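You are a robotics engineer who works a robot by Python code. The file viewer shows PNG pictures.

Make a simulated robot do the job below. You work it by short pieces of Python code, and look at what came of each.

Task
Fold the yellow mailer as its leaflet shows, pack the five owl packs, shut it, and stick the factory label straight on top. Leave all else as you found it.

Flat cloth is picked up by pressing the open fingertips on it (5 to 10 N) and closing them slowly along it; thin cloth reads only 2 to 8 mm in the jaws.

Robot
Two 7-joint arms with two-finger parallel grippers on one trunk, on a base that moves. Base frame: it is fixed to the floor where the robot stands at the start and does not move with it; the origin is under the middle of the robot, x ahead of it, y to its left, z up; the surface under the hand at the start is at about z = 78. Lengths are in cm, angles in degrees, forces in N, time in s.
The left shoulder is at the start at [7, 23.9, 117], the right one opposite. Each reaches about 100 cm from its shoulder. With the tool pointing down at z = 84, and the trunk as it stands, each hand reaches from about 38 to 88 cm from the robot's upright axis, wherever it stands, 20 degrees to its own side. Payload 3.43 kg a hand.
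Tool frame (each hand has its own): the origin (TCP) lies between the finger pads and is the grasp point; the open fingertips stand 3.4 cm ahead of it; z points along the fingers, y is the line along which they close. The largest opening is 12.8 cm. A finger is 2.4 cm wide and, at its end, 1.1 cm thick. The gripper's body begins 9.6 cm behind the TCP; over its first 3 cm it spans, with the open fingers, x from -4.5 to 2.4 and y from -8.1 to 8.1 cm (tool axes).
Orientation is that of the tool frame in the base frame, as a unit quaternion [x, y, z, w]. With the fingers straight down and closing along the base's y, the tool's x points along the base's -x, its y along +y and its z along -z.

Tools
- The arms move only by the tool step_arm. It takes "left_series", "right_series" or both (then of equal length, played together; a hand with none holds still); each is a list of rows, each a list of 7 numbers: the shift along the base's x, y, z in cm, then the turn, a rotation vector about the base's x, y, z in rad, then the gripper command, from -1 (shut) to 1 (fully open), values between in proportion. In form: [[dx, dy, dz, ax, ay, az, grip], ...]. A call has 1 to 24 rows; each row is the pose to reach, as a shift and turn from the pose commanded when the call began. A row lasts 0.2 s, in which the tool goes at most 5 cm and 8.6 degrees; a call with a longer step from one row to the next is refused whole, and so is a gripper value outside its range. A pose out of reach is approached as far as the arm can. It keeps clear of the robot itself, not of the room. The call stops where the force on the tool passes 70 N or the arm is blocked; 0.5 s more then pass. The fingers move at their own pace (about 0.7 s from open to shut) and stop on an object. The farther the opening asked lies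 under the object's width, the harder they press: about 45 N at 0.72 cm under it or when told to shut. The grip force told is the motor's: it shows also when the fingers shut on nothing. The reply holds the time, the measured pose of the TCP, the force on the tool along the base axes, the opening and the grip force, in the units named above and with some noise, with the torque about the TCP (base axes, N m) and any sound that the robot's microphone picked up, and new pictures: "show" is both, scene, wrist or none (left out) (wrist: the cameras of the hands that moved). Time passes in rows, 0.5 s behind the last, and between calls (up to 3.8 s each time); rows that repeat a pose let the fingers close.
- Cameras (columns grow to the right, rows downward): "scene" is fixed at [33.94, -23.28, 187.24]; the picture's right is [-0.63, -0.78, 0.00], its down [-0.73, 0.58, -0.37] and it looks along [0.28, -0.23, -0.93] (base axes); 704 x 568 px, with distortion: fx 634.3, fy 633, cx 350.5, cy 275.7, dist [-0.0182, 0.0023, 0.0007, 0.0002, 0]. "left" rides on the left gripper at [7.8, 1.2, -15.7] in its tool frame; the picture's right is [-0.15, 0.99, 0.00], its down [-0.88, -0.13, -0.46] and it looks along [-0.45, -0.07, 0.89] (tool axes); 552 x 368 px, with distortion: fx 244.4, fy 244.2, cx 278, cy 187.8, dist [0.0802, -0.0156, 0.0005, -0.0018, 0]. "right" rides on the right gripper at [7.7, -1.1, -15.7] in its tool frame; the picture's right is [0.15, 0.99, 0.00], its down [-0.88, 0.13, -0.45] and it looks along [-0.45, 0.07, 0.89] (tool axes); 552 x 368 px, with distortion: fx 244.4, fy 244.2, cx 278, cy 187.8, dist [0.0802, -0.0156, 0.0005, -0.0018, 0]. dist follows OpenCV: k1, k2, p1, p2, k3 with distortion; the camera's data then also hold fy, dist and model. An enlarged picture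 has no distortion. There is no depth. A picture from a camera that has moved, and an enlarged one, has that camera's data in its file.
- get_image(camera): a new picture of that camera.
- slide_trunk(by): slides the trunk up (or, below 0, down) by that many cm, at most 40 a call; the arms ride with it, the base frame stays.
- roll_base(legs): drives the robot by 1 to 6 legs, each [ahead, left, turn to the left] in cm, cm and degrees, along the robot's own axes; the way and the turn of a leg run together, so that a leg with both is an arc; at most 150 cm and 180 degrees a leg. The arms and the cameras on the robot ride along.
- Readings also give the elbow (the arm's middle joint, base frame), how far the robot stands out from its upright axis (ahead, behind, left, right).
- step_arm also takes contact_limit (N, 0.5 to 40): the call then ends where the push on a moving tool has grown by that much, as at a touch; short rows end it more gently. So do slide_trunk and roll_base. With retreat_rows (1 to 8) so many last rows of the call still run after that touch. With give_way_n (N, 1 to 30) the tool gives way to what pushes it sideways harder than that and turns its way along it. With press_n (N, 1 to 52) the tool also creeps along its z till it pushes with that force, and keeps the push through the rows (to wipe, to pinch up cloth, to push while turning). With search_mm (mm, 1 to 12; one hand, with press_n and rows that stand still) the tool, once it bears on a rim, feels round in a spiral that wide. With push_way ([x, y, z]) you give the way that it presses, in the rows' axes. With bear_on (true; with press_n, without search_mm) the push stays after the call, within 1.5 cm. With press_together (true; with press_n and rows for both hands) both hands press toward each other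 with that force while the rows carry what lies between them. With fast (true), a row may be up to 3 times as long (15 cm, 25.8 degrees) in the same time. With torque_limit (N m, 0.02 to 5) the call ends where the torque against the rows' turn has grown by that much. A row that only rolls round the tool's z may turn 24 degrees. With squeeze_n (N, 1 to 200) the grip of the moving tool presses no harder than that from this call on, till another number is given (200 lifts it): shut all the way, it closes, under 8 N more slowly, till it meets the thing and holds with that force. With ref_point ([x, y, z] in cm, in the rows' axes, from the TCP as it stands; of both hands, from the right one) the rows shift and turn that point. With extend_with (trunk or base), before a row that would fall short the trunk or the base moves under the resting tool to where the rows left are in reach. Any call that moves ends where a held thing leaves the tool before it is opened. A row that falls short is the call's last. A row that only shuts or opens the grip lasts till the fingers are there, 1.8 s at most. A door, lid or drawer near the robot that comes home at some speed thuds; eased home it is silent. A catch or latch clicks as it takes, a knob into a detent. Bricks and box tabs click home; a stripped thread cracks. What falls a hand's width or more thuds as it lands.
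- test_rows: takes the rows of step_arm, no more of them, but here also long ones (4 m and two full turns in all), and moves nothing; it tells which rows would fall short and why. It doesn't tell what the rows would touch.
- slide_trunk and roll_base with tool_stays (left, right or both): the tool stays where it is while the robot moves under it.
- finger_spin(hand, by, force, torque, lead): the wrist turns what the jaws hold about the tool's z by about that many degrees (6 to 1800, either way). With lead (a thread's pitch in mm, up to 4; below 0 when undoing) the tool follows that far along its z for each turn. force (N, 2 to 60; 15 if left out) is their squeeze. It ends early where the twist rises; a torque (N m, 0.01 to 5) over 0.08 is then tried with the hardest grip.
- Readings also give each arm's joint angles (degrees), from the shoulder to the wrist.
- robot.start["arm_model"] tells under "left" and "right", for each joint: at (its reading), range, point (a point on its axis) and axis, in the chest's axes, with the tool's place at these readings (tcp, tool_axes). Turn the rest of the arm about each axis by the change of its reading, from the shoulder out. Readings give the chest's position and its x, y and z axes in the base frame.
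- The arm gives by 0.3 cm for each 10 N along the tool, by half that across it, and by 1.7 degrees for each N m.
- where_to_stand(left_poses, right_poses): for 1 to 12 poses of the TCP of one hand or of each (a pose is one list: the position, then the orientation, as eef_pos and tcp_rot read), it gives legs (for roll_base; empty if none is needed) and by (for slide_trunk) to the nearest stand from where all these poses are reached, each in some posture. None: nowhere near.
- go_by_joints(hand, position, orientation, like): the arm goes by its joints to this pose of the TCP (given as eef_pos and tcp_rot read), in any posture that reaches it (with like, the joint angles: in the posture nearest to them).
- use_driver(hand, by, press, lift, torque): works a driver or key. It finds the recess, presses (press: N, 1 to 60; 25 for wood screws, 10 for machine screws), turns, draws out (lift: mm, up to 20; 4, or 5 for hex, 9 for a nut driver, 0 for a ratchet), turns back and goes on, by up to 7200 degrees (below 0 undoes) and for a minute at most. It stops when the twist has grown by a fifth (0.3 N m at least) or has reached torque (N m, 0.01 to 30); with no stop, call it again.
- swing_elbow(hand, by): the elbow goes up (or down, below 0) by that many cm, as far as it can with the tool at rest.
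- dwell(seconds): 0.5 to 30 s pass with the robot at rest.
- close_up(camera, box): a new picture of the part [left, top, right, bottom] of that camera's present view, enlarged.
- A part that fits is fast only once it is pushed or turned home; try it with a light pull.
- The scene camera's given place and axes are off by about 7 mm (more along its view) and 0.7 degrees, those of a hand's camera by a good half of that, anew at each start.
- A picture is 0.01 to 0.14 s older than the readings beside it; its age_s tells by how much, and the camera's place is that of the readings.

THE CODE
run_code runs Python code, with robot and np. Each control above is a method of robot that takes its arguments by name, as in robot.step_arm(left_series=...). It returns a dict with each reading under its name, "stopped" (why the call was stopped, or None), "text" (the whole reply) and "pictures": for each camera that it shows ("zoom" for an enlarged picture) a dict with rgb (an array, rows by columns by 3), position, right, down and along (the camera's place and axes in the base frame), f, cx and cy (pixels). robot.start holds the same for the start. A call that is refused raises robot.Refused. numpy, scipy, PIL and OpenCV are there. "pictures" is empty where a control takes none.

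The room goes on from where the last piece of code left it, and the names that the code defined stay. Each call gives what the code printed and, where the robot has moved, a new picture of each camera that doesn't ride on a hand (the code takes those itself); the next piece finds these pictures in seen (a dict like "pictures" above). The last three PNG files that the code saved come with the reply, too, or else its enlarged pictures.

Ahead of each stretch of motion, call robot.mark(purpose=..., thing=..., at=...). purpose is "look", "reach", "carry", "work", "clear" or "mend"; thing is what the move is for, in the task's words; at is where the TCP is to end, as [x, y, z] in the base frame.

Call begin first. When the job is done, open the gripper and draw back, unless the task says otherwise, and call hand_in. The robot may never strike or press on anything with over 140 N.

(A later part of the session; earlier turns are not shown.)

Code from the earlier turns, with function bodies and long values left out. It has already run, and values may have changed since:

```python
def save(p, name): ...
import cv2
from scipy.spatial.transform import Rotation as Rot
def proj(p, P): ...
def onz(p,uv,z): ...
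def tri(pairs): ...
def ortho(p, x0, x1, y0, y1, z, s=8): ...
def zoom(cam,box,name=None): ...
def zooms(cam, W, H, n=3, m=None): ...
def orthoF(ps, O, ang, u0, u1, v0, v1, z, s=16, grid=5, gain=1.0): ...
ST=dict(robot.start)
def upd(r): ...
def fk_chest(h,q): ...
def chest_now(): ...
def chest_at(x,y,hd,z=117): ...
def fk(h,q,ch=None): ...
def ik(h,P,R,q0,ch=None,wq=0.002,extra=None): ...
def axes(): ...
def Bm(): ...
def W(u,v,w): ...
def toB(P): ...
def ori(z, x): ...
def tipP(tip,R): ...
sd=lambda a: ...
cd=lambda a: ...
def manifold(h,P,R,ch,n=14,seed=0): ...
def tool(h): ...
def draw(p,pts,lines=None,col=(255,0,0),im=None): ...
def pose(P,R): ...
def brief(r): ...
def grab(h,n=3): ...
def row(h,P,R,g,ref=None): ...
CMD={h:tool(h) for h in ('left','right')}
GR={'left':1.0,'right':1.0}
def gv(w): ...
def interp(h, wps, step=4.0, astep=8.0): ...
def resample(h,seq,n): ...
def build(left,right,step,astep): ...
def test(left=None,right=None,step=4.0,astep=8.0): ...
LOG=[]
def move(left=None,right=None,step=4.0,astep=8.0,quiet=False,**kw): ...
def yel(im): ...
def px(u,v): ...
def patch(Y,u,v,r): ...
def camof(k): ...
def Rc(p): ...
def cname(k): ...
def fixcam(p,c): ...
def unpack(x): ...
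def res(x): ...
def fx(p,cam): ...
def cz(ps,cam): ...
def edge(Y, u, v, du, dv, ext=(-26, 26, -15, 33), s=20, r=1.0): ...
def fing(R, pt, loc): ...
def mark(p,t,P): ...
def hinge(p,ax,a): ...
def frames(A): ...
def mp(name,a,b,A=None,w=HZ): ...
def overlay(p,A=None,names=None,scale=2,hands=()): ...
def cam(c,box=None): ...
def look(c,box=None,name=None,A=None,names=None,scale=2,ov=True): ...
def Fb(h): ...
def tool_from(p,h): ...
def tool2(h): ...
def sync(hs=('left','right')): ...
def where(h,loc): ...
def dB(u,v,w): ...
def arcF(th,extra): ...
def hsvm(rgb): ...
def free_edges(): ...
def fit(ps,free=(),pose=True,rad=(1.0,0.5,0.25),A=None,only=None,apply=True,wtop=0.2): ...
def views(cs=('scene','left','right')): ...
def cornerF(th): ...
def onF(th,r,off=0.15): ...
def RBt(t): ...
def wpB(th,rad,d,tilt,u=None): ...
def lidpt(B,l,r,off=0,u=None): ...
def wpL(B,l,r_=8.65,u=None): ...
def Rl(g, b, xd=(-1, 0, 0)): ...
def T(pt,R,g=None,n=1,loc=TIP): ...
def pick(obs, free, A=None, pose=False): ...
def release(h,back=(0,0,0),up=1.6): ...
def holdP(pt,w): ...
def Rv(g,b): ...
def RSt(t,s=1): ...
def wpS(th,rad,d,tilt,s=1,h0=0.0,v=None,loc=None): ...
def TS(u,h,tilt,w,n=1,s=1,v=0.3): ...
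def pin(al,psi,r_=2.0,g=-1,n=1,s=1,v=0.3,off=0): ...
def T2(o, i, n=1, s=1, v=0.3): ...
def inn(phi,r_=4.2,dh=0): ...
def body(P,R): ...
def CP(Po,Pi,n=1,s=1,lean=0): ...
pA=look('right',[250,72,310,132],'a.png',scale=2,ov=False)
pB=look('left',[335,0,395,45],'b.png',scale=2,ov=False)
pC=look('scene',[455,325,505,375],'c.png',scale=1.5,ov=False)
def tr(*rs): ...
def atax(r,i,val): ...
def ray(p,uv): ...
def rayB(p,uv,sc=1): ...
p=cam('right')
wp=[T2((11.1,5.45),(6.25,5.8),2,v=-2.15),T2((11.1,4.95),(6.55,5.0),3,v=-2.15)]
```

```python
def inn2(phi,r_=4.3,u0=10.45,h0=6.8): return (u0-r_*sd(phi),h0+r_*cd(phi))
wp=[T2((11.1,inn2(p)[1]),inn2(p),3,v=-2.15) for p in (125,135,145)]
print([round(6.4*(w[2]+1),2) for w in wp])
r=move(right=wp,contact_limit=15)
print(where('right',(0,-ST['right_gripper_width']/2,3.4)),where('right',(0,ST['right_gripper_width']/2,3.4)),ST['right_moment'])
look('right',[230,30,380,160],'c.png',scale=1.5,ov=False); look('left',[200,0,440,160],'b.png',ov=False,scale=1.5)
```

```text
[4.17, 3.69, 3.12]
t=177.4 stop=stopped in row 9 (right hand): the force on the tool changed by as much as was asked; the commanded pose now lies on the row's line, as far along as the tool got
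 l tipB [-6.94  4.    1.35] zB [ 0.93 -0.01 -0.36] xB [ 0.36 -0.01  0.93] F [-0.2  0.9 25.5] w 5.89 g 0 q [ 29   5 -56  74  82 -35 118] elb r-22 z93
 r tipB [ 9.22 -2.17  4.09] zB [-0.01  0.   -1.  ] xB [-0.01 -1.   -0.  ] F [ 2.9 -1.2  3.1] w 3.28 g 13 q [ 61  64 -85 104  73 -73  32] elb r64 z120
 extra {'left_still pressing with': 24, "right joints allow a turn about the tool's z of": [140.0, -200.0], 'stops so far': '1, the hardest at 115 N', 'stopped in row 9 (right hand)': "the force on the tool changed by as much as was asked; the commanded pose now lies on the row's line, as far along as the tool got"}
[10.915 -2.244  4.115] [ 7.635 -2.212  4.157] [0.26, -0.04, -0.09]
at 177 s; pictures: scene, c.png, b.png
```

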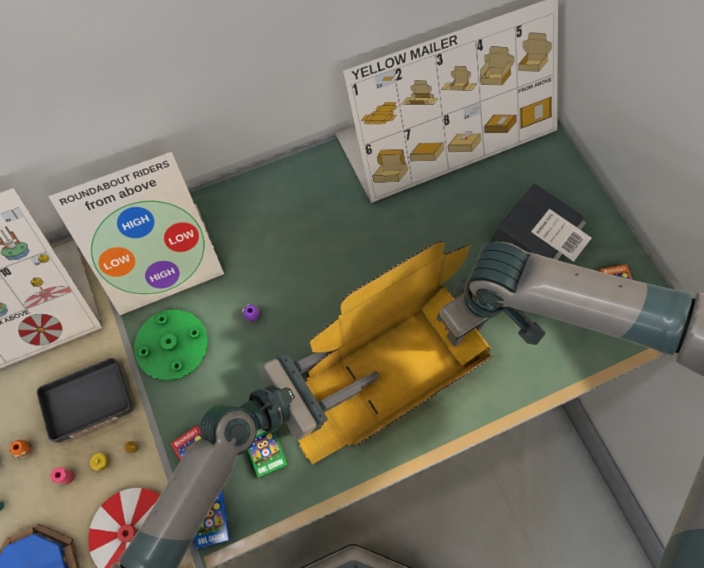

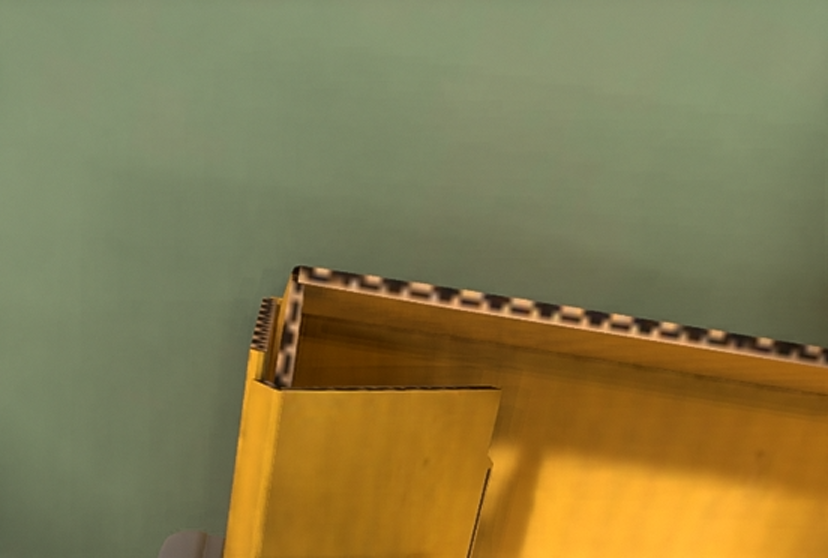

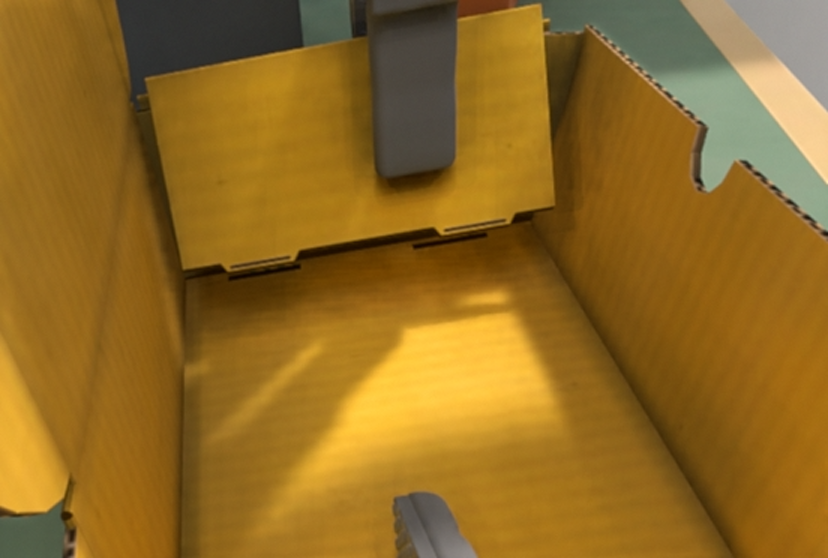

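```python
pA=look('right',[255,75,315,135],'a.png',scale=2,ov=False)
pB=look('left',[335,0,395,45],'b.png',scale=2,ov=False)
pC=look('scene',[455,325,505,375],'c.png',scale=1.5,ov=False)
```

```text
at 177 s; pictures: a.png, b.png, c.png
```

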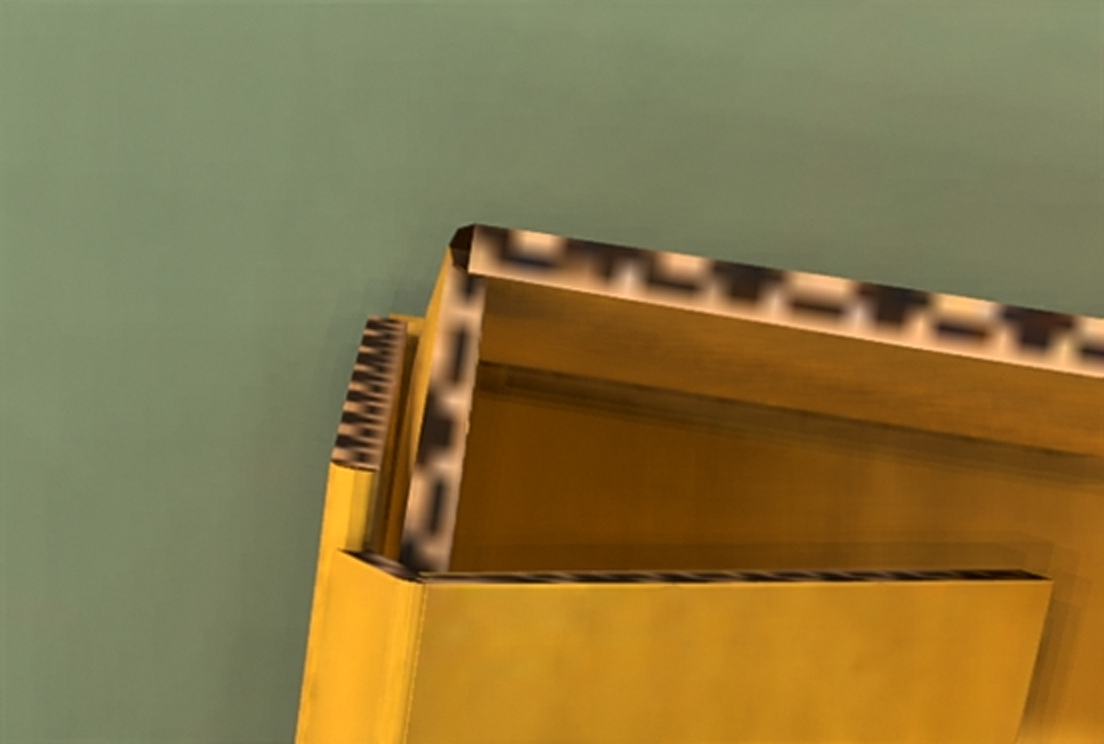

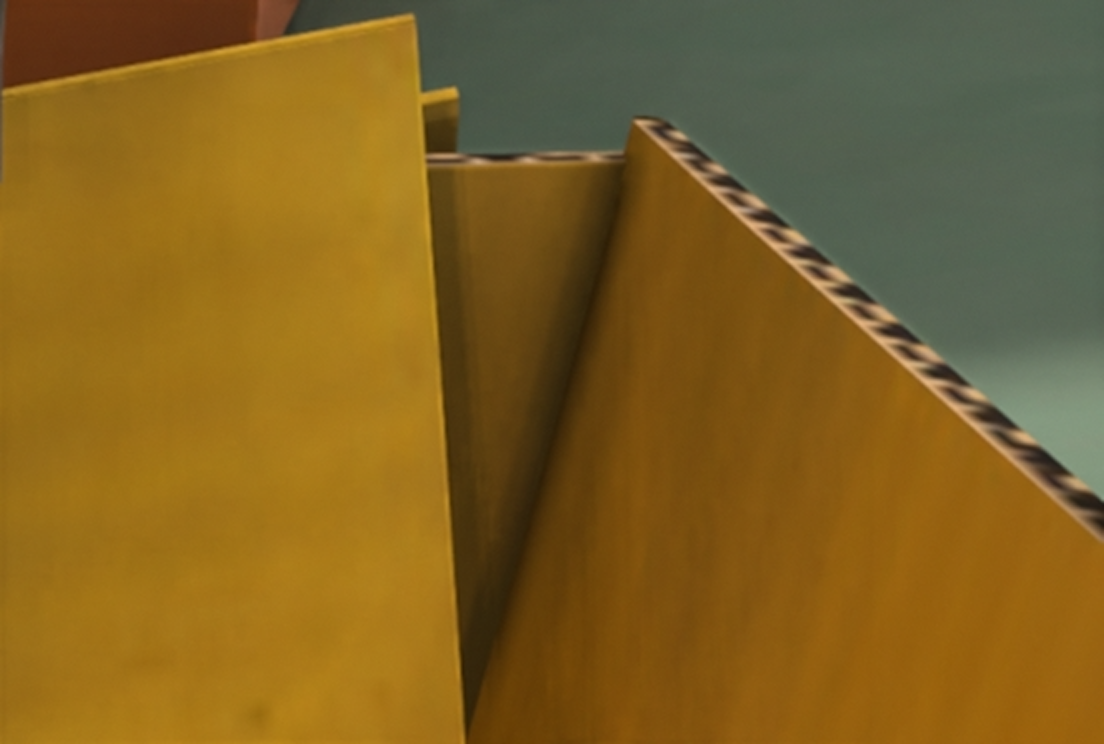

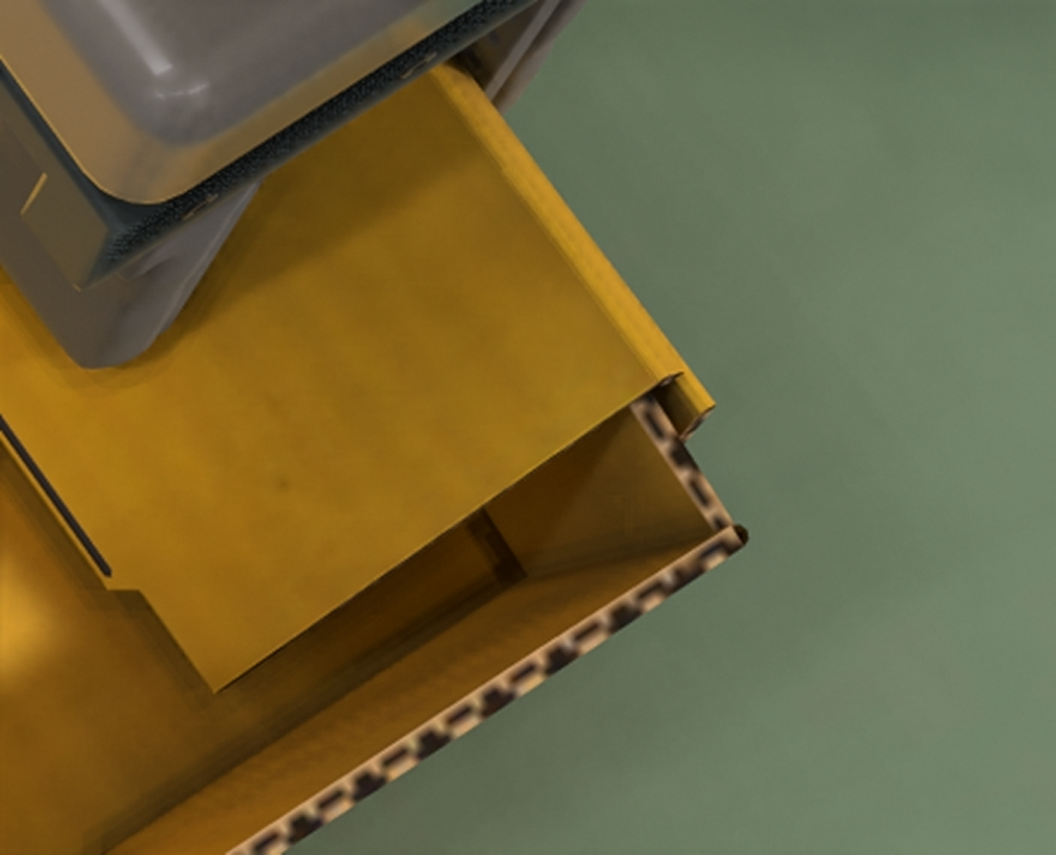

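```python
print('F inner top corner',tr(rayB(pA,(468,273),2),rayB(pB,(635,118),2)))
print('F outer top corner',tr(rayB(pA,(475,224),2),rayB(pB,(664,119),2)))
print('i hinge front top',tr(rayB(pA,(415,582),2),rayB(pB,(412,16),2)))
print('outer wall top front',tr(rayB(pA,(355,466),2),rayB(pB,(456,88),2)))
print('outer wall bottom front',atax(rayB(pA,(369,318),2),2,0.15),atax(rayB(pA,(405,320),2),2,0.15))
for uv,h in [((331,462),6.25),((377,469),6.25),((450,246),6.05),((475,224),6.05),((338,549),6.45),((400,565),6.3),((450,570),6.3)]: print(uv,atax(rayB(pA,uv,2),2,h))
print(where('right',(0,-ST['right_gripper_width']/2,3.4)), CMD['right'][0]-tool2('right')[0])
```

```text
F inner top corner (array([10.34, -8.17,  6.15]), [0.04, 0.04])
F outer top corner (array([10.35, -8.38,  6.11]), [0.02, 0.02])
i hinge front top (array([10.44, -6.71,  6.92]), [0.03, 0.03])
outer wall top front (array([10.82, -7.15,  6.38]), [0.02, 0.02])
outer wall bottom front [10.84 -7.05  0.15] [10.58 -7.07  0.15]
(331, 462) [10.95 -7.1   6.25]
(377, 469) [10.71 -7.1   6.25]
(450, 246) [10.47 -8.23  6.05]
(475, 224) [10.35 -8.36  6.05]
(338, 549) [10.86 -6.7   6.45]
(400, 565) [10.52 -6.63  6.3 ]
(450, 570) [10.26 -6.64  6.3 ]
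[10.915 -2.244  4.115] [ 0.061  0.051 -0.045]
at 177 s; pictures: none, as the robot has not moved
```

```python
def move(left=None,right=None,step=4.0,astep=8.0,quiet=False,glag=0,**kw):
    seqs,n=build(left,right,step,astep)
    if glag:
        for h in seqs:
            s=list(seqs[h]); s.append(s[-1]); g=[GR[h]]+[x[2] for x in s]
            gl=np.interp(np.arange(1,n+2)-glag,np.arange(n+2),g); gl[-1]=g[-1]
            seqs[h]=[(x[0],x[1],float(a)) for x,a in zip(s,gl)]
        n+=1
    nc=int(np.ceil(n/24)); per=int(np.ceil(n/nc))
    for c in range(nc):
        part={h:s[c*per:(c+1)*per] for h,s in seqs.items()}
        r=upd(robot.step_arm(**{h+'_series':[row(h,*x,ref=CMD[h]) for x in s] for h,s in part.items()},**kw)); LOG.append(r['text'])
        bad=False
        for h,s in part.items():
            GR[h]=s[-1][2]; P,R=tool(h)
            off=np.linalg.norm(P-s[-1][0]); da=np.degrees(np.linalg.norm(Rot.from_matrix(R@s[-1][1].T).as_rotvec()))
            if r['stopped'] or off>0.8 or da>3 or 'press_n' in kw or 'give_way_n' in kw:
                CMD[h]=tool2(h)
                if r['stopped'] and GR[h]>-0.99: GR[h]=gv(ST[h+'_gripper_width'])
                if not('press_n' in kw or 'give_way_n' in kw or r['stopped']): print('!! %s off by %.2f cm %.1f deg'%(h,off,da)); bad=True
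            else: CMD[h]=(s[-1][0],s[-1][1])
        if r['stopped'] or bad: break
    if not quiet: brief(r)
    return r
def YP(Pc,psi,ui,hi,n=1,s=1):
    # outer pad tip-edge centre Pc, yaw psi; inner pad's outermost tip corner at (ui,hi)
    L=(Pc[0]+1.2*sd(psi)-ui)/cd(psi); d=np.array([-L*cd(psi)*s,L*sd(psi),hi-Pc[2]]); w=np.linalg.norm(d); y=s*d/w
    x=np.cross([0,0,1],y); x/=np.linalg.norm(x); R=Bm()@np.array([x,y,np.cross(x,y)]).T
    return (fing(R,np.array(Pc,float)*[s,1,1],(0,-s*w/2,3.4)),R,gv(w),n)
sync(['right']); GR['right']=gv(3.28)
wp=[YP((11.0,-2.3,5.0),0,6.7,5.3,2),YP((11.05,-2.8,5.4),4,6.3,6.9,3),YP((11.25,-5.0,5.4),14,6.4,7.1,3),YP((11.1,-7.55,5.4),20,6.5,7.1,3),YP((10.78,-7.65,5.4),25,6.6,7.1,2)]
wq=[YP((10.81,-7.23,5.4),37,6.6,7.0,4),YP((10.91,-7.02,5.4),50,6.6,6.9,4)]
print([round(6.4*(w[2]+1),2) for w in wp+wq])
if test(right=wp+wq):
    mark('mend','front wall and right side wall of the yellow mailer',wp[-1][0])
    r=move(right=wp,contact_limit=15,glag=1)
    print(where('right',(0,-ST['right_gripper_width']/2,3.4)))
    look('right',[190,100,370,240],'a.png',scale=2,ov=False); look('scene',[440,310,520,390],'c.png',scale=1.5,ov=False); look('left',[200,0,440,160],'b.png',ov=False,scale=1.5)
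```

```text
[4.31, 5.07, 5.56, 5.6, 5.44, 6.38, 8.27]
test(21 rows): every row is in reach
t=181.7 stop=None
 l tipB [-6.93  3.99  1.34] zB [ 0.93 -0.01 -0.36] xB [ 0.36 -0.02  0.93] F [-1.4  2.  23.2] w 5.89 g 1 q [ 29   5 -57  74  81 -35 118] elb r-22 z94
 r tipB [ 8.29 -6.43  6.09] zB [-0.27  0.13 -0.95] xB [-0.42 -0.91 -0.  ] F [ 1.1 -0.2 -0.3] w 5.43 g 0 q [ 54  77 -80 109  87 -56  44] elb r68 z123
 extra {'left_still pressing with': 24, "right joints allow a turn about the tool's z of": [120.0, -210.0], 'stops so far': '1, the hardest at 115 N'}
[10.683 -7.614  5.145]
at 182 s; pictures: scene, a.png, c.png, b.png
```

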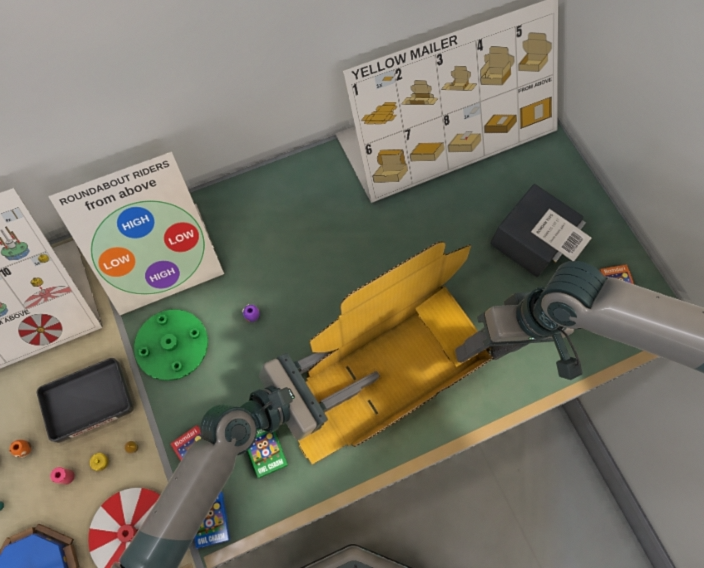

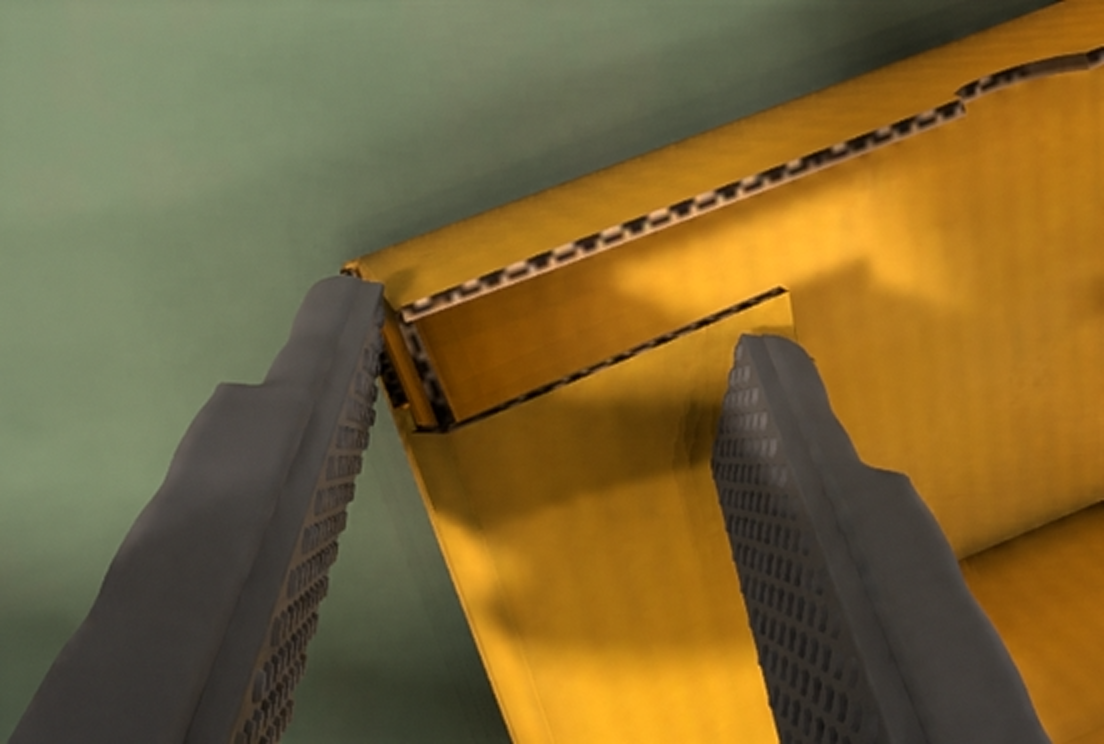

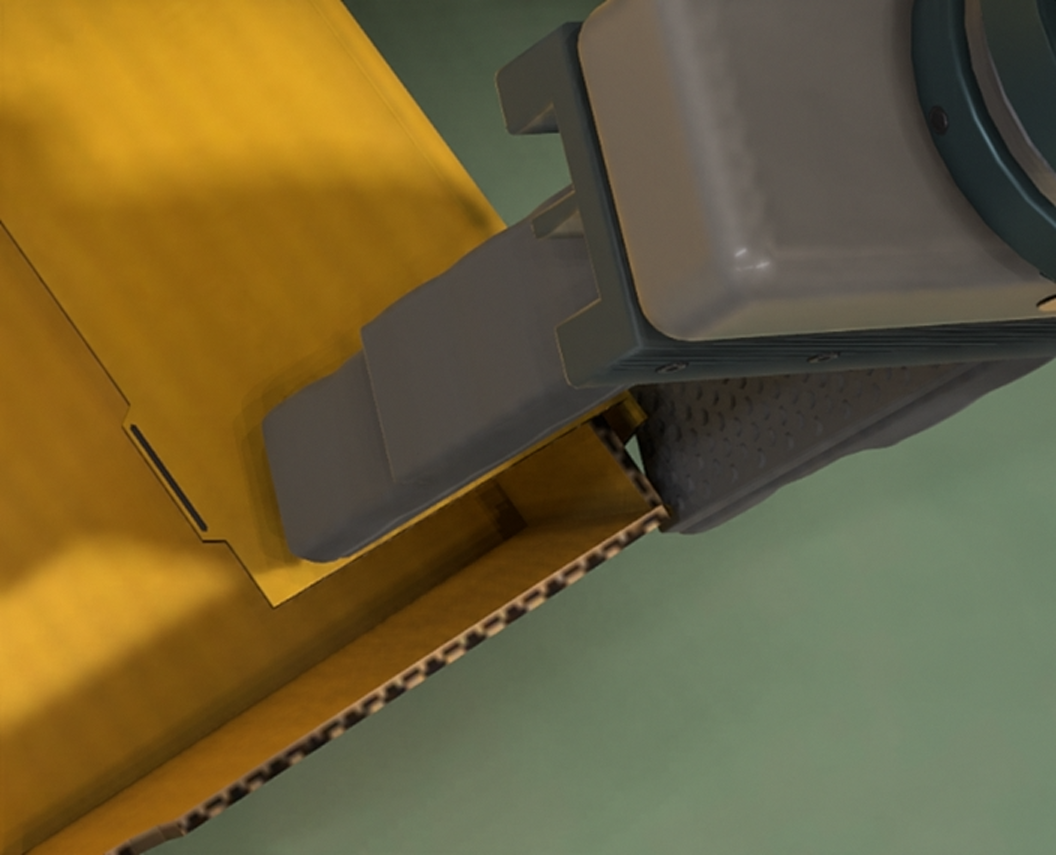

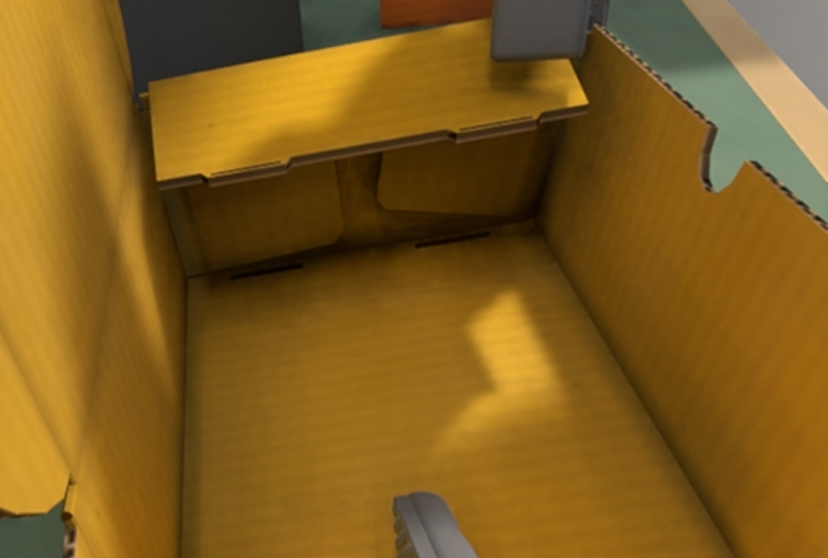

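```python
wq=[YP((10.78,-7.4,5.5),37,6.6,6.9,4),YP((10.88,-7.15,5.5),50,6.6,6.7,4)]
mark('work','front wall and right side wall of the yellow mailer',wq[-1][0])
r=move(right=wq,contact_limit=15,glag=1)
print(where('right',(0,-ST['right_gripper_width']/2,3.4)))
look('right',[170,100,390,240],'a.png',scale=2,ov=False); look('scene',[440,310,520,390],'c.png',scale=1.5,ov=False); look('left',[200,0,440,160],'b.png',ov=False,scale=1.5)
```

```text
t=184.0 stop=None
 l tipB [-6.95  3.99  1.34] zB [ 0.93 -0.01 -0.36] xB [ 0.36 -0.02  0.93] F [-1.1  2.7 22.2] w 5.89 g 0 q [ 29   5 -56  74  82 -35 118] elb r-22 z93
 r tipB [ 8.32 -4.23  5.81] zB [-0.08  0.09 -0.99] xB [-0.76 -0.65 -0.  ] F [ 5.5 -4.8  0.6] w 8.22 g 4 q [ 57  71 -81 111  72 -67  82] elb r66 z121
 extra {'left_still pressing with': 24, "right joints allow a turn about the tool's z of": [90.0, -250.0], 'stops so far': '1, the hardest at 115 N'}
[11.068 -7.395  5.439]
at 184 s; pictures: scene, a.png, c.png, b.png
```

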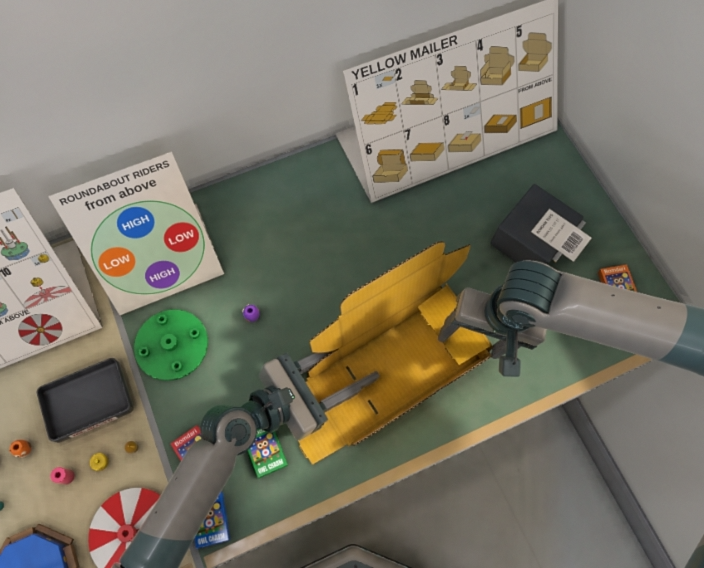

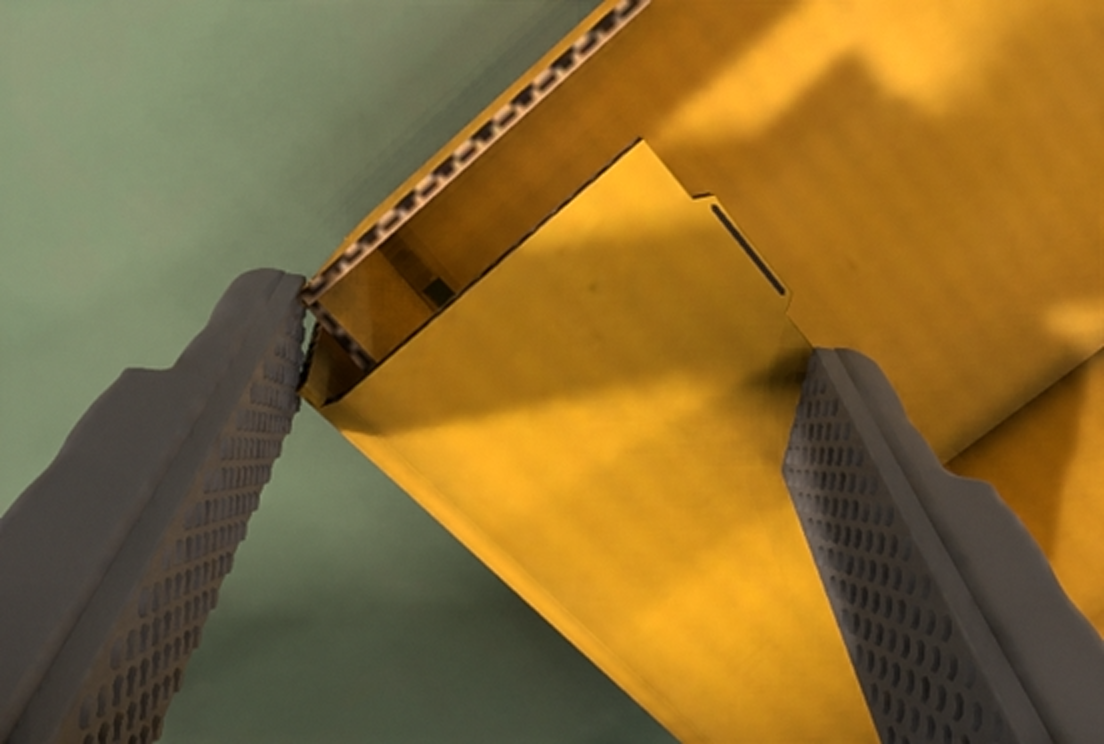

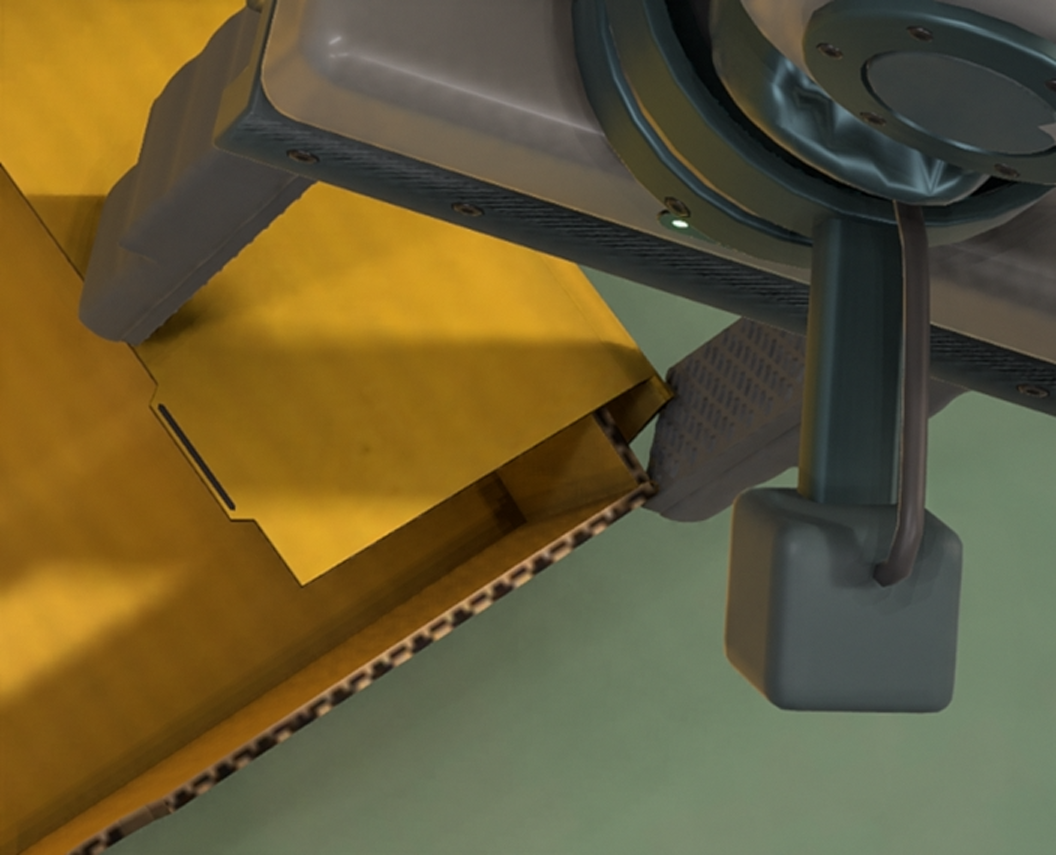

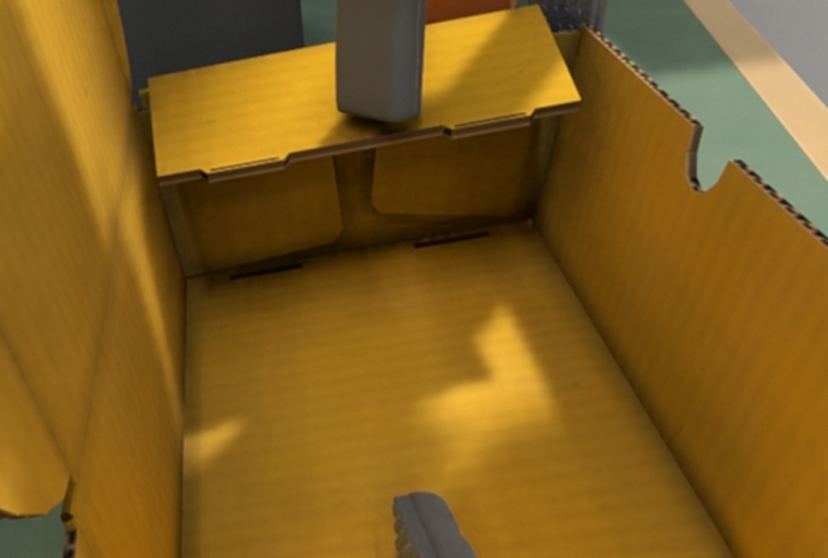

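```python
pA=look('right',[205,130,265,190],'a.png',scale=2,ov=False)
pB=look('left',[335,0,395,45],'b.png',scale=2,ov=False)
pC=look('scene',[470,335,510,370],'c.png',scale=1.5,ov=False)
w=ST['right_gripper_width']; print([where('right',(x,-w/2,3.4)) for x in(-1.2,1.2)],[where('right',(x,w/2,3.4)) for x in(-1.2,1.2)], toB(CMD['right'][0])-toB(tool2('right')[0]))
```

```text
[array([11.982, -6.617,  5.441]), array([10.154, -8.172,  5.438])] [array([ 6.697, -0.404,  6.454]), array([ 4.869, -1.959,  6.451])] [-0.093  0.176  0.144]
at 184 s; pictures: a.png, b.png, c.png
```

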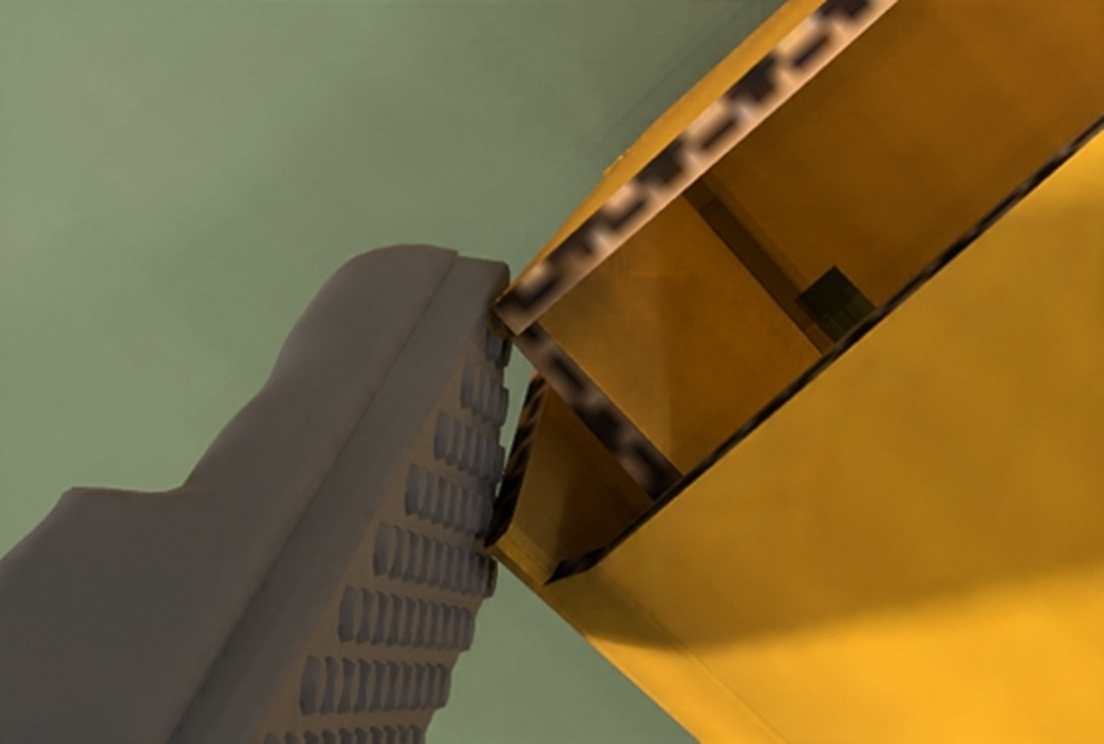

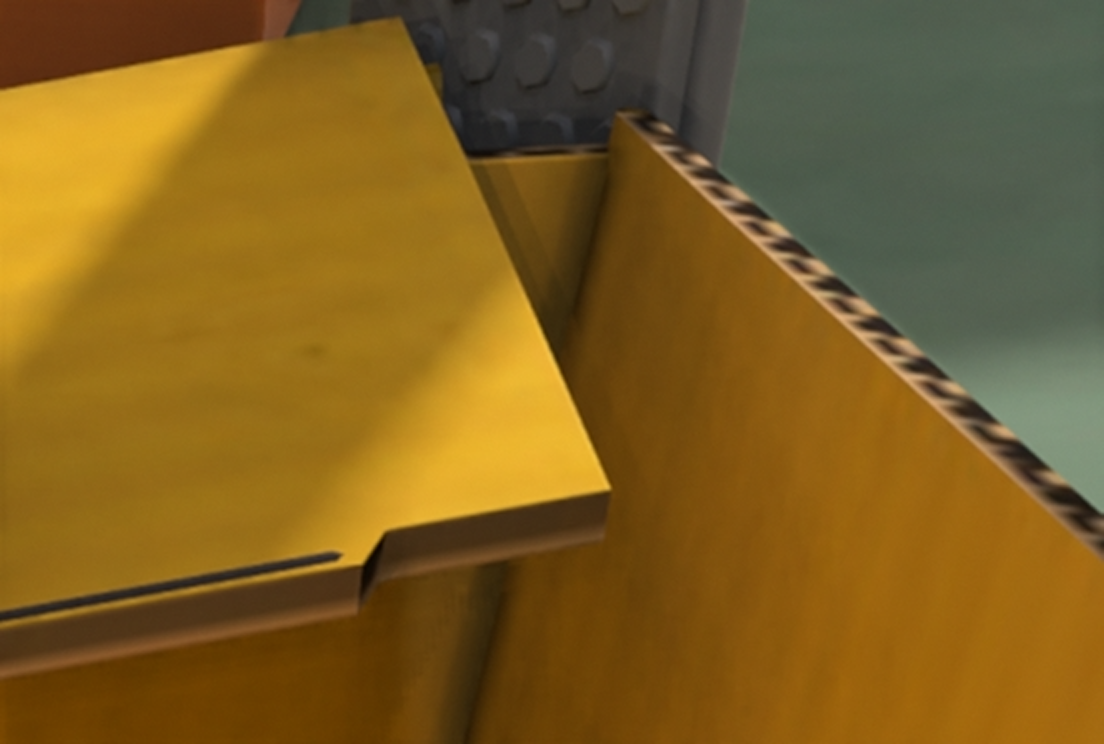

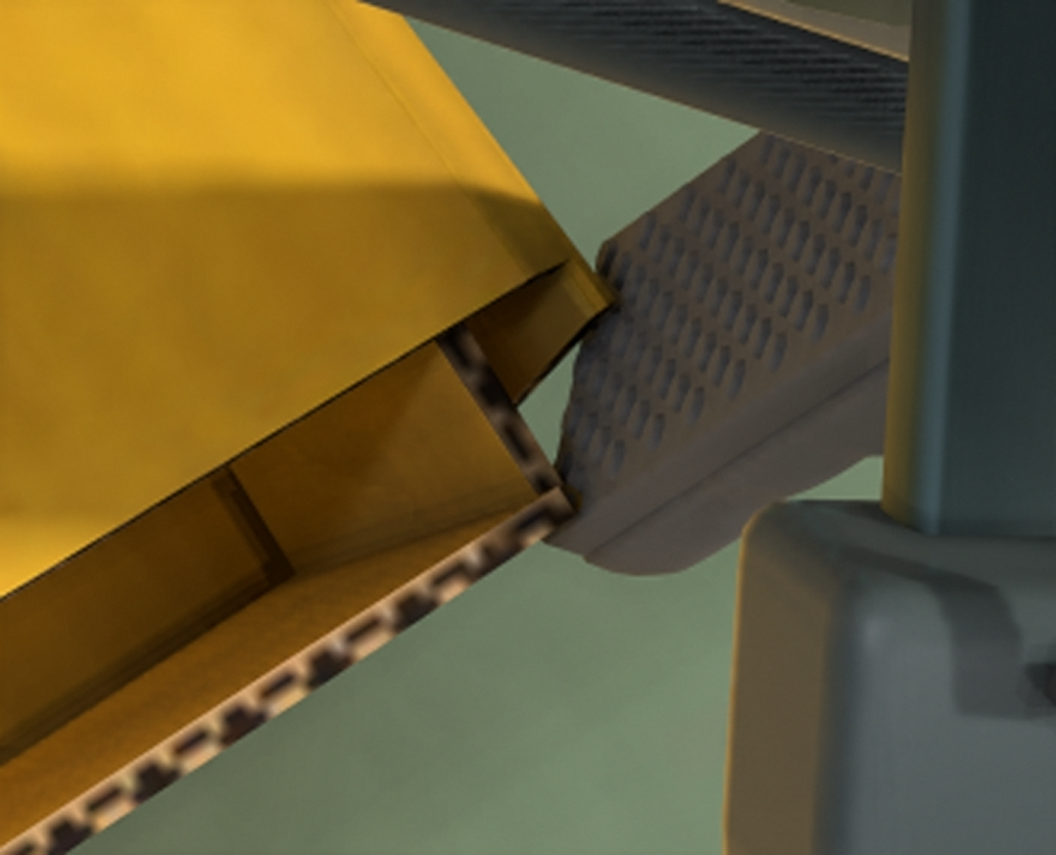

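```python
wq=[YP((10.8,-7.35,5.25),57,7.2,6.7,3),YP((10.45,-7.33,4.85),62,7.65,6.7,4)]
print([round(6.4*(w[2]+1),2) for w in wq])
r=move(right=wq,contact_limit=15,glag=1)
w=ST['right_gripper_width']; print([where('right',(x,-w/2,3.4)) for x in(-1.2,1.2)],[where('right',(x,w/2,3.4)) for x in(-1.2,1.2)], toB(CMD['right'][0])-toB(tool2('right')[0]))
pA=look('right',[190,115,290,195],'a.png',scale=2,ov=False); pC=look('scene',[460,325,510,370],'c.png',scale=1.5,ov=False); pB=look('left',[200,0,440,160],'b.png',ov=False,scale=1.5)
```

```text
[8.58, 8.43]
t=186.2 stop=None
 l tipB [-6.95  3.98  1.34] zB [ 0.93 -0.01 -0.36] xB [ 0.36 -0.01  0.93] F [-1.4  1.6 24.1] w 5.89 g 0 q [ 29   5 -56  74  82 -35 118] elb r-22 z93
 r tipB [ 8.51 -3.74  5.68] zB [-0.09  0.18 -0.98] xB [-0.88 -0.48 -0.  ] F [ 4.2 -2.5  1. ] w 8.50 g 2 q [ 54  72 -79 112  69 -61  94] elb r67 z121
 extra {'left_still pressing with': 24, "right joints allow a turn about the tool's z of": [80.0, -270.0], 'stops so far': '1, the hardest at 115 N'}
[array([11.54 , -6.892,  4.762]), array([ 9.429, -8.034,  4.752])] [array([7.572, 0.431, 6.457]), array([ 5.461, -0.71 ,  6.447])] [0.06  0.045 0.156]
at 186 s; pictures: scene, a.png, c.png, b.png
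```

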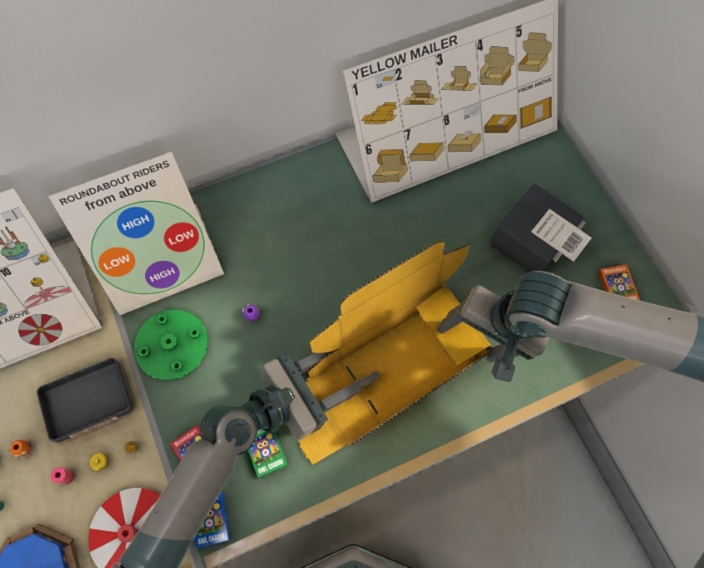

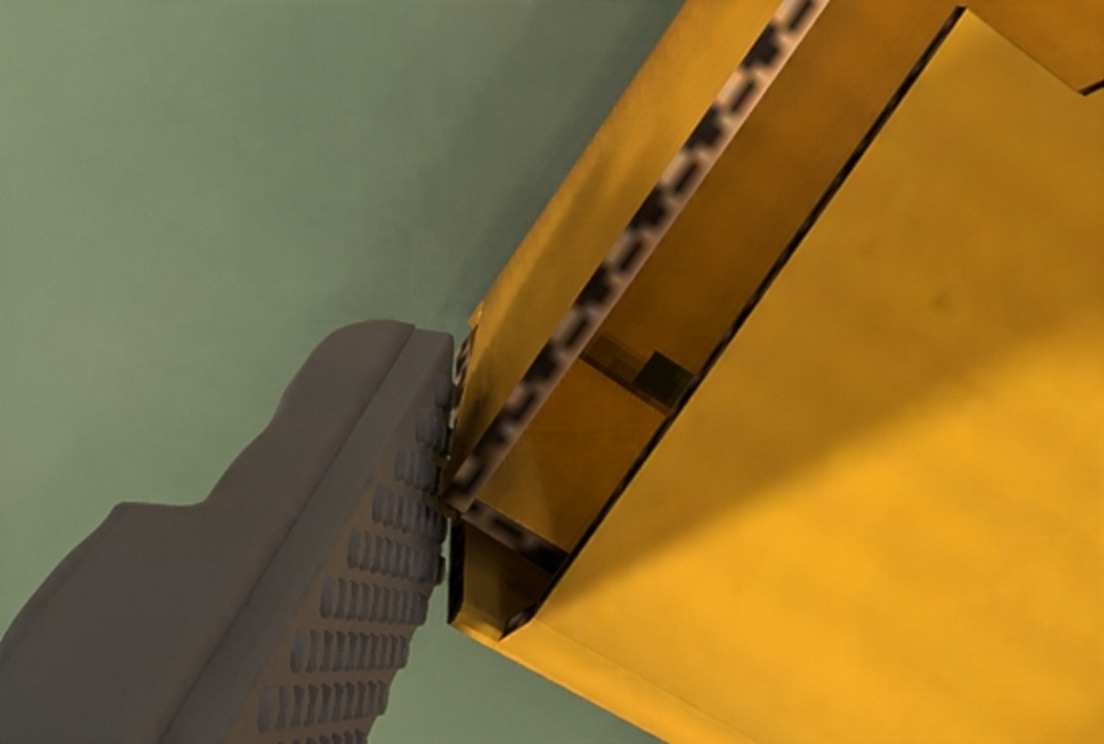

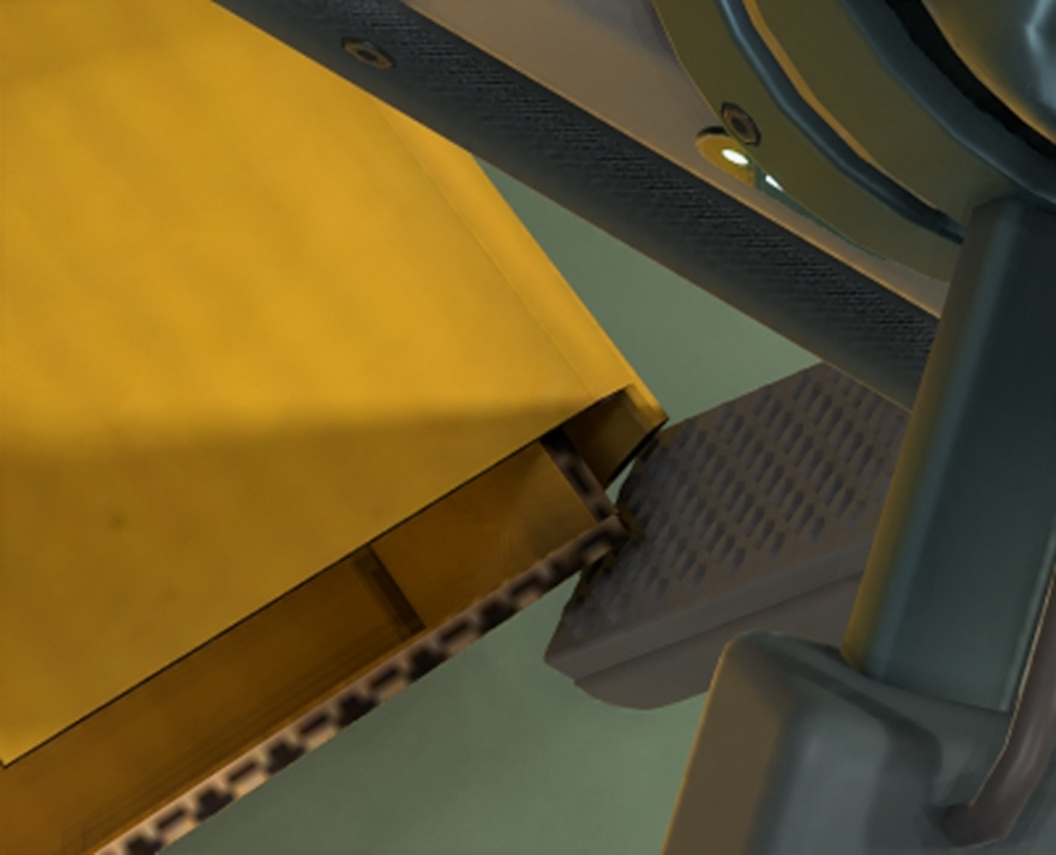

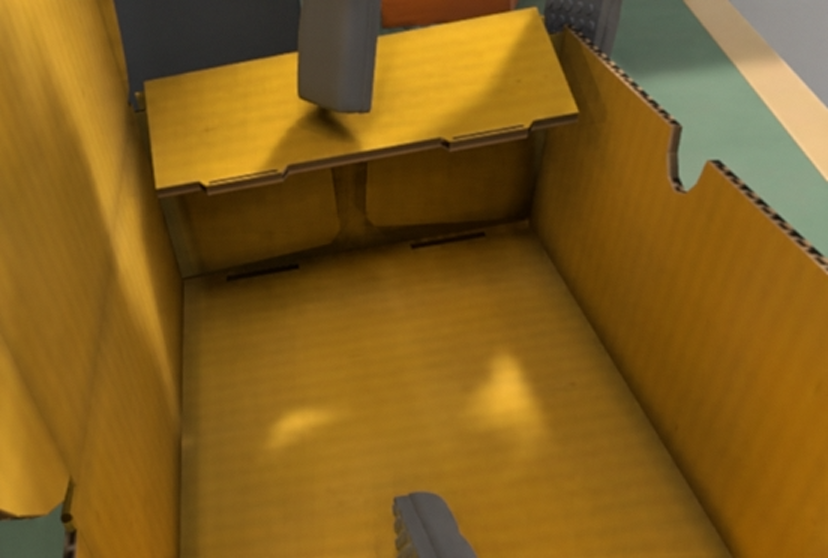

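```python
print(atax(rayB(pA,(481,303),2),2,0.15),atax(rayB(pA,(450,622),2),2,6.3),atax(rayB(pA,(441,495),2),2,6.15),atax(rayB(pA,(556,572),2),2,6.1))
wq=[YP((10.05,-7.27,4.85),60,7.35,6.6,3)]
print([round(6.4*(w[2]+1),2) for w in wq], 6.4*(GR['right']+1))
wq=[(CMD['right'][0]+dB(-0.45,0.08,0),None,None,3)]
r=move(right=wq,contact_limit=15)
w=ST['right_gripper_width']; print([where('right',(x,-w/2,3.4)) for x in(-1.2,1.2)],[where('right',(x,w/2,3.4)) for x in(-1.2,1.2)], toB(CMD['right'][0])-toB(tool2('right')[0]))
pA=look('right',[190,115,290,195],'a.png',scale=2,ov=False); pC=look('scene',[460,325,510,370],'c.png',scale=1.5,ov=False); pB=look('left',[200,0,440,160],'b.png',ov=False,scale=1.5)
```

```text
[10.48 -7.06  0.15] [11.36 -7.09  6.3 ] [10.45 -7.73  6.15] [10.57 -6.52  6.1 ]
[7.68] 8.426609047367732
t=187.2 stop=None
 l tipB [-6.95  3.98  1.34] zB [ 0.93 -0.01 -0.36] xB [ 0.36 -0.01  0.93] F [-0.6  1.7 24.7] w 5.89 g 1 q [ 29   5 -56  74  82 -35 118] elb r-22 z93
 r tipB [ 8.05 -3.68  5.62] zB [-0.09  0.18 -0.98] xB [-0.88 -0.47 -0.  ] F [ 3.6 -3.1  1.9] w 8.51 g 2 q [ 54  72 -79 113  69 -61  95] elb r67 z122
 extra {'left_still pressing with': 24, "right joints allow a turn about the tool's z of": [80.0, -270.0], 'stops so far': '1, the hardest at 115 N'}
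[array([11.175, -6.895,  4.783]), array([ 9.061, -8.032,  4.769])] [array([7.213, 0.446, 6.467]), array([ 5.1  , -0.691,  6.453])] [-0.018  0.115  0.141]
at 187 s; pictures: scene, a.png, c.png, b.png
```

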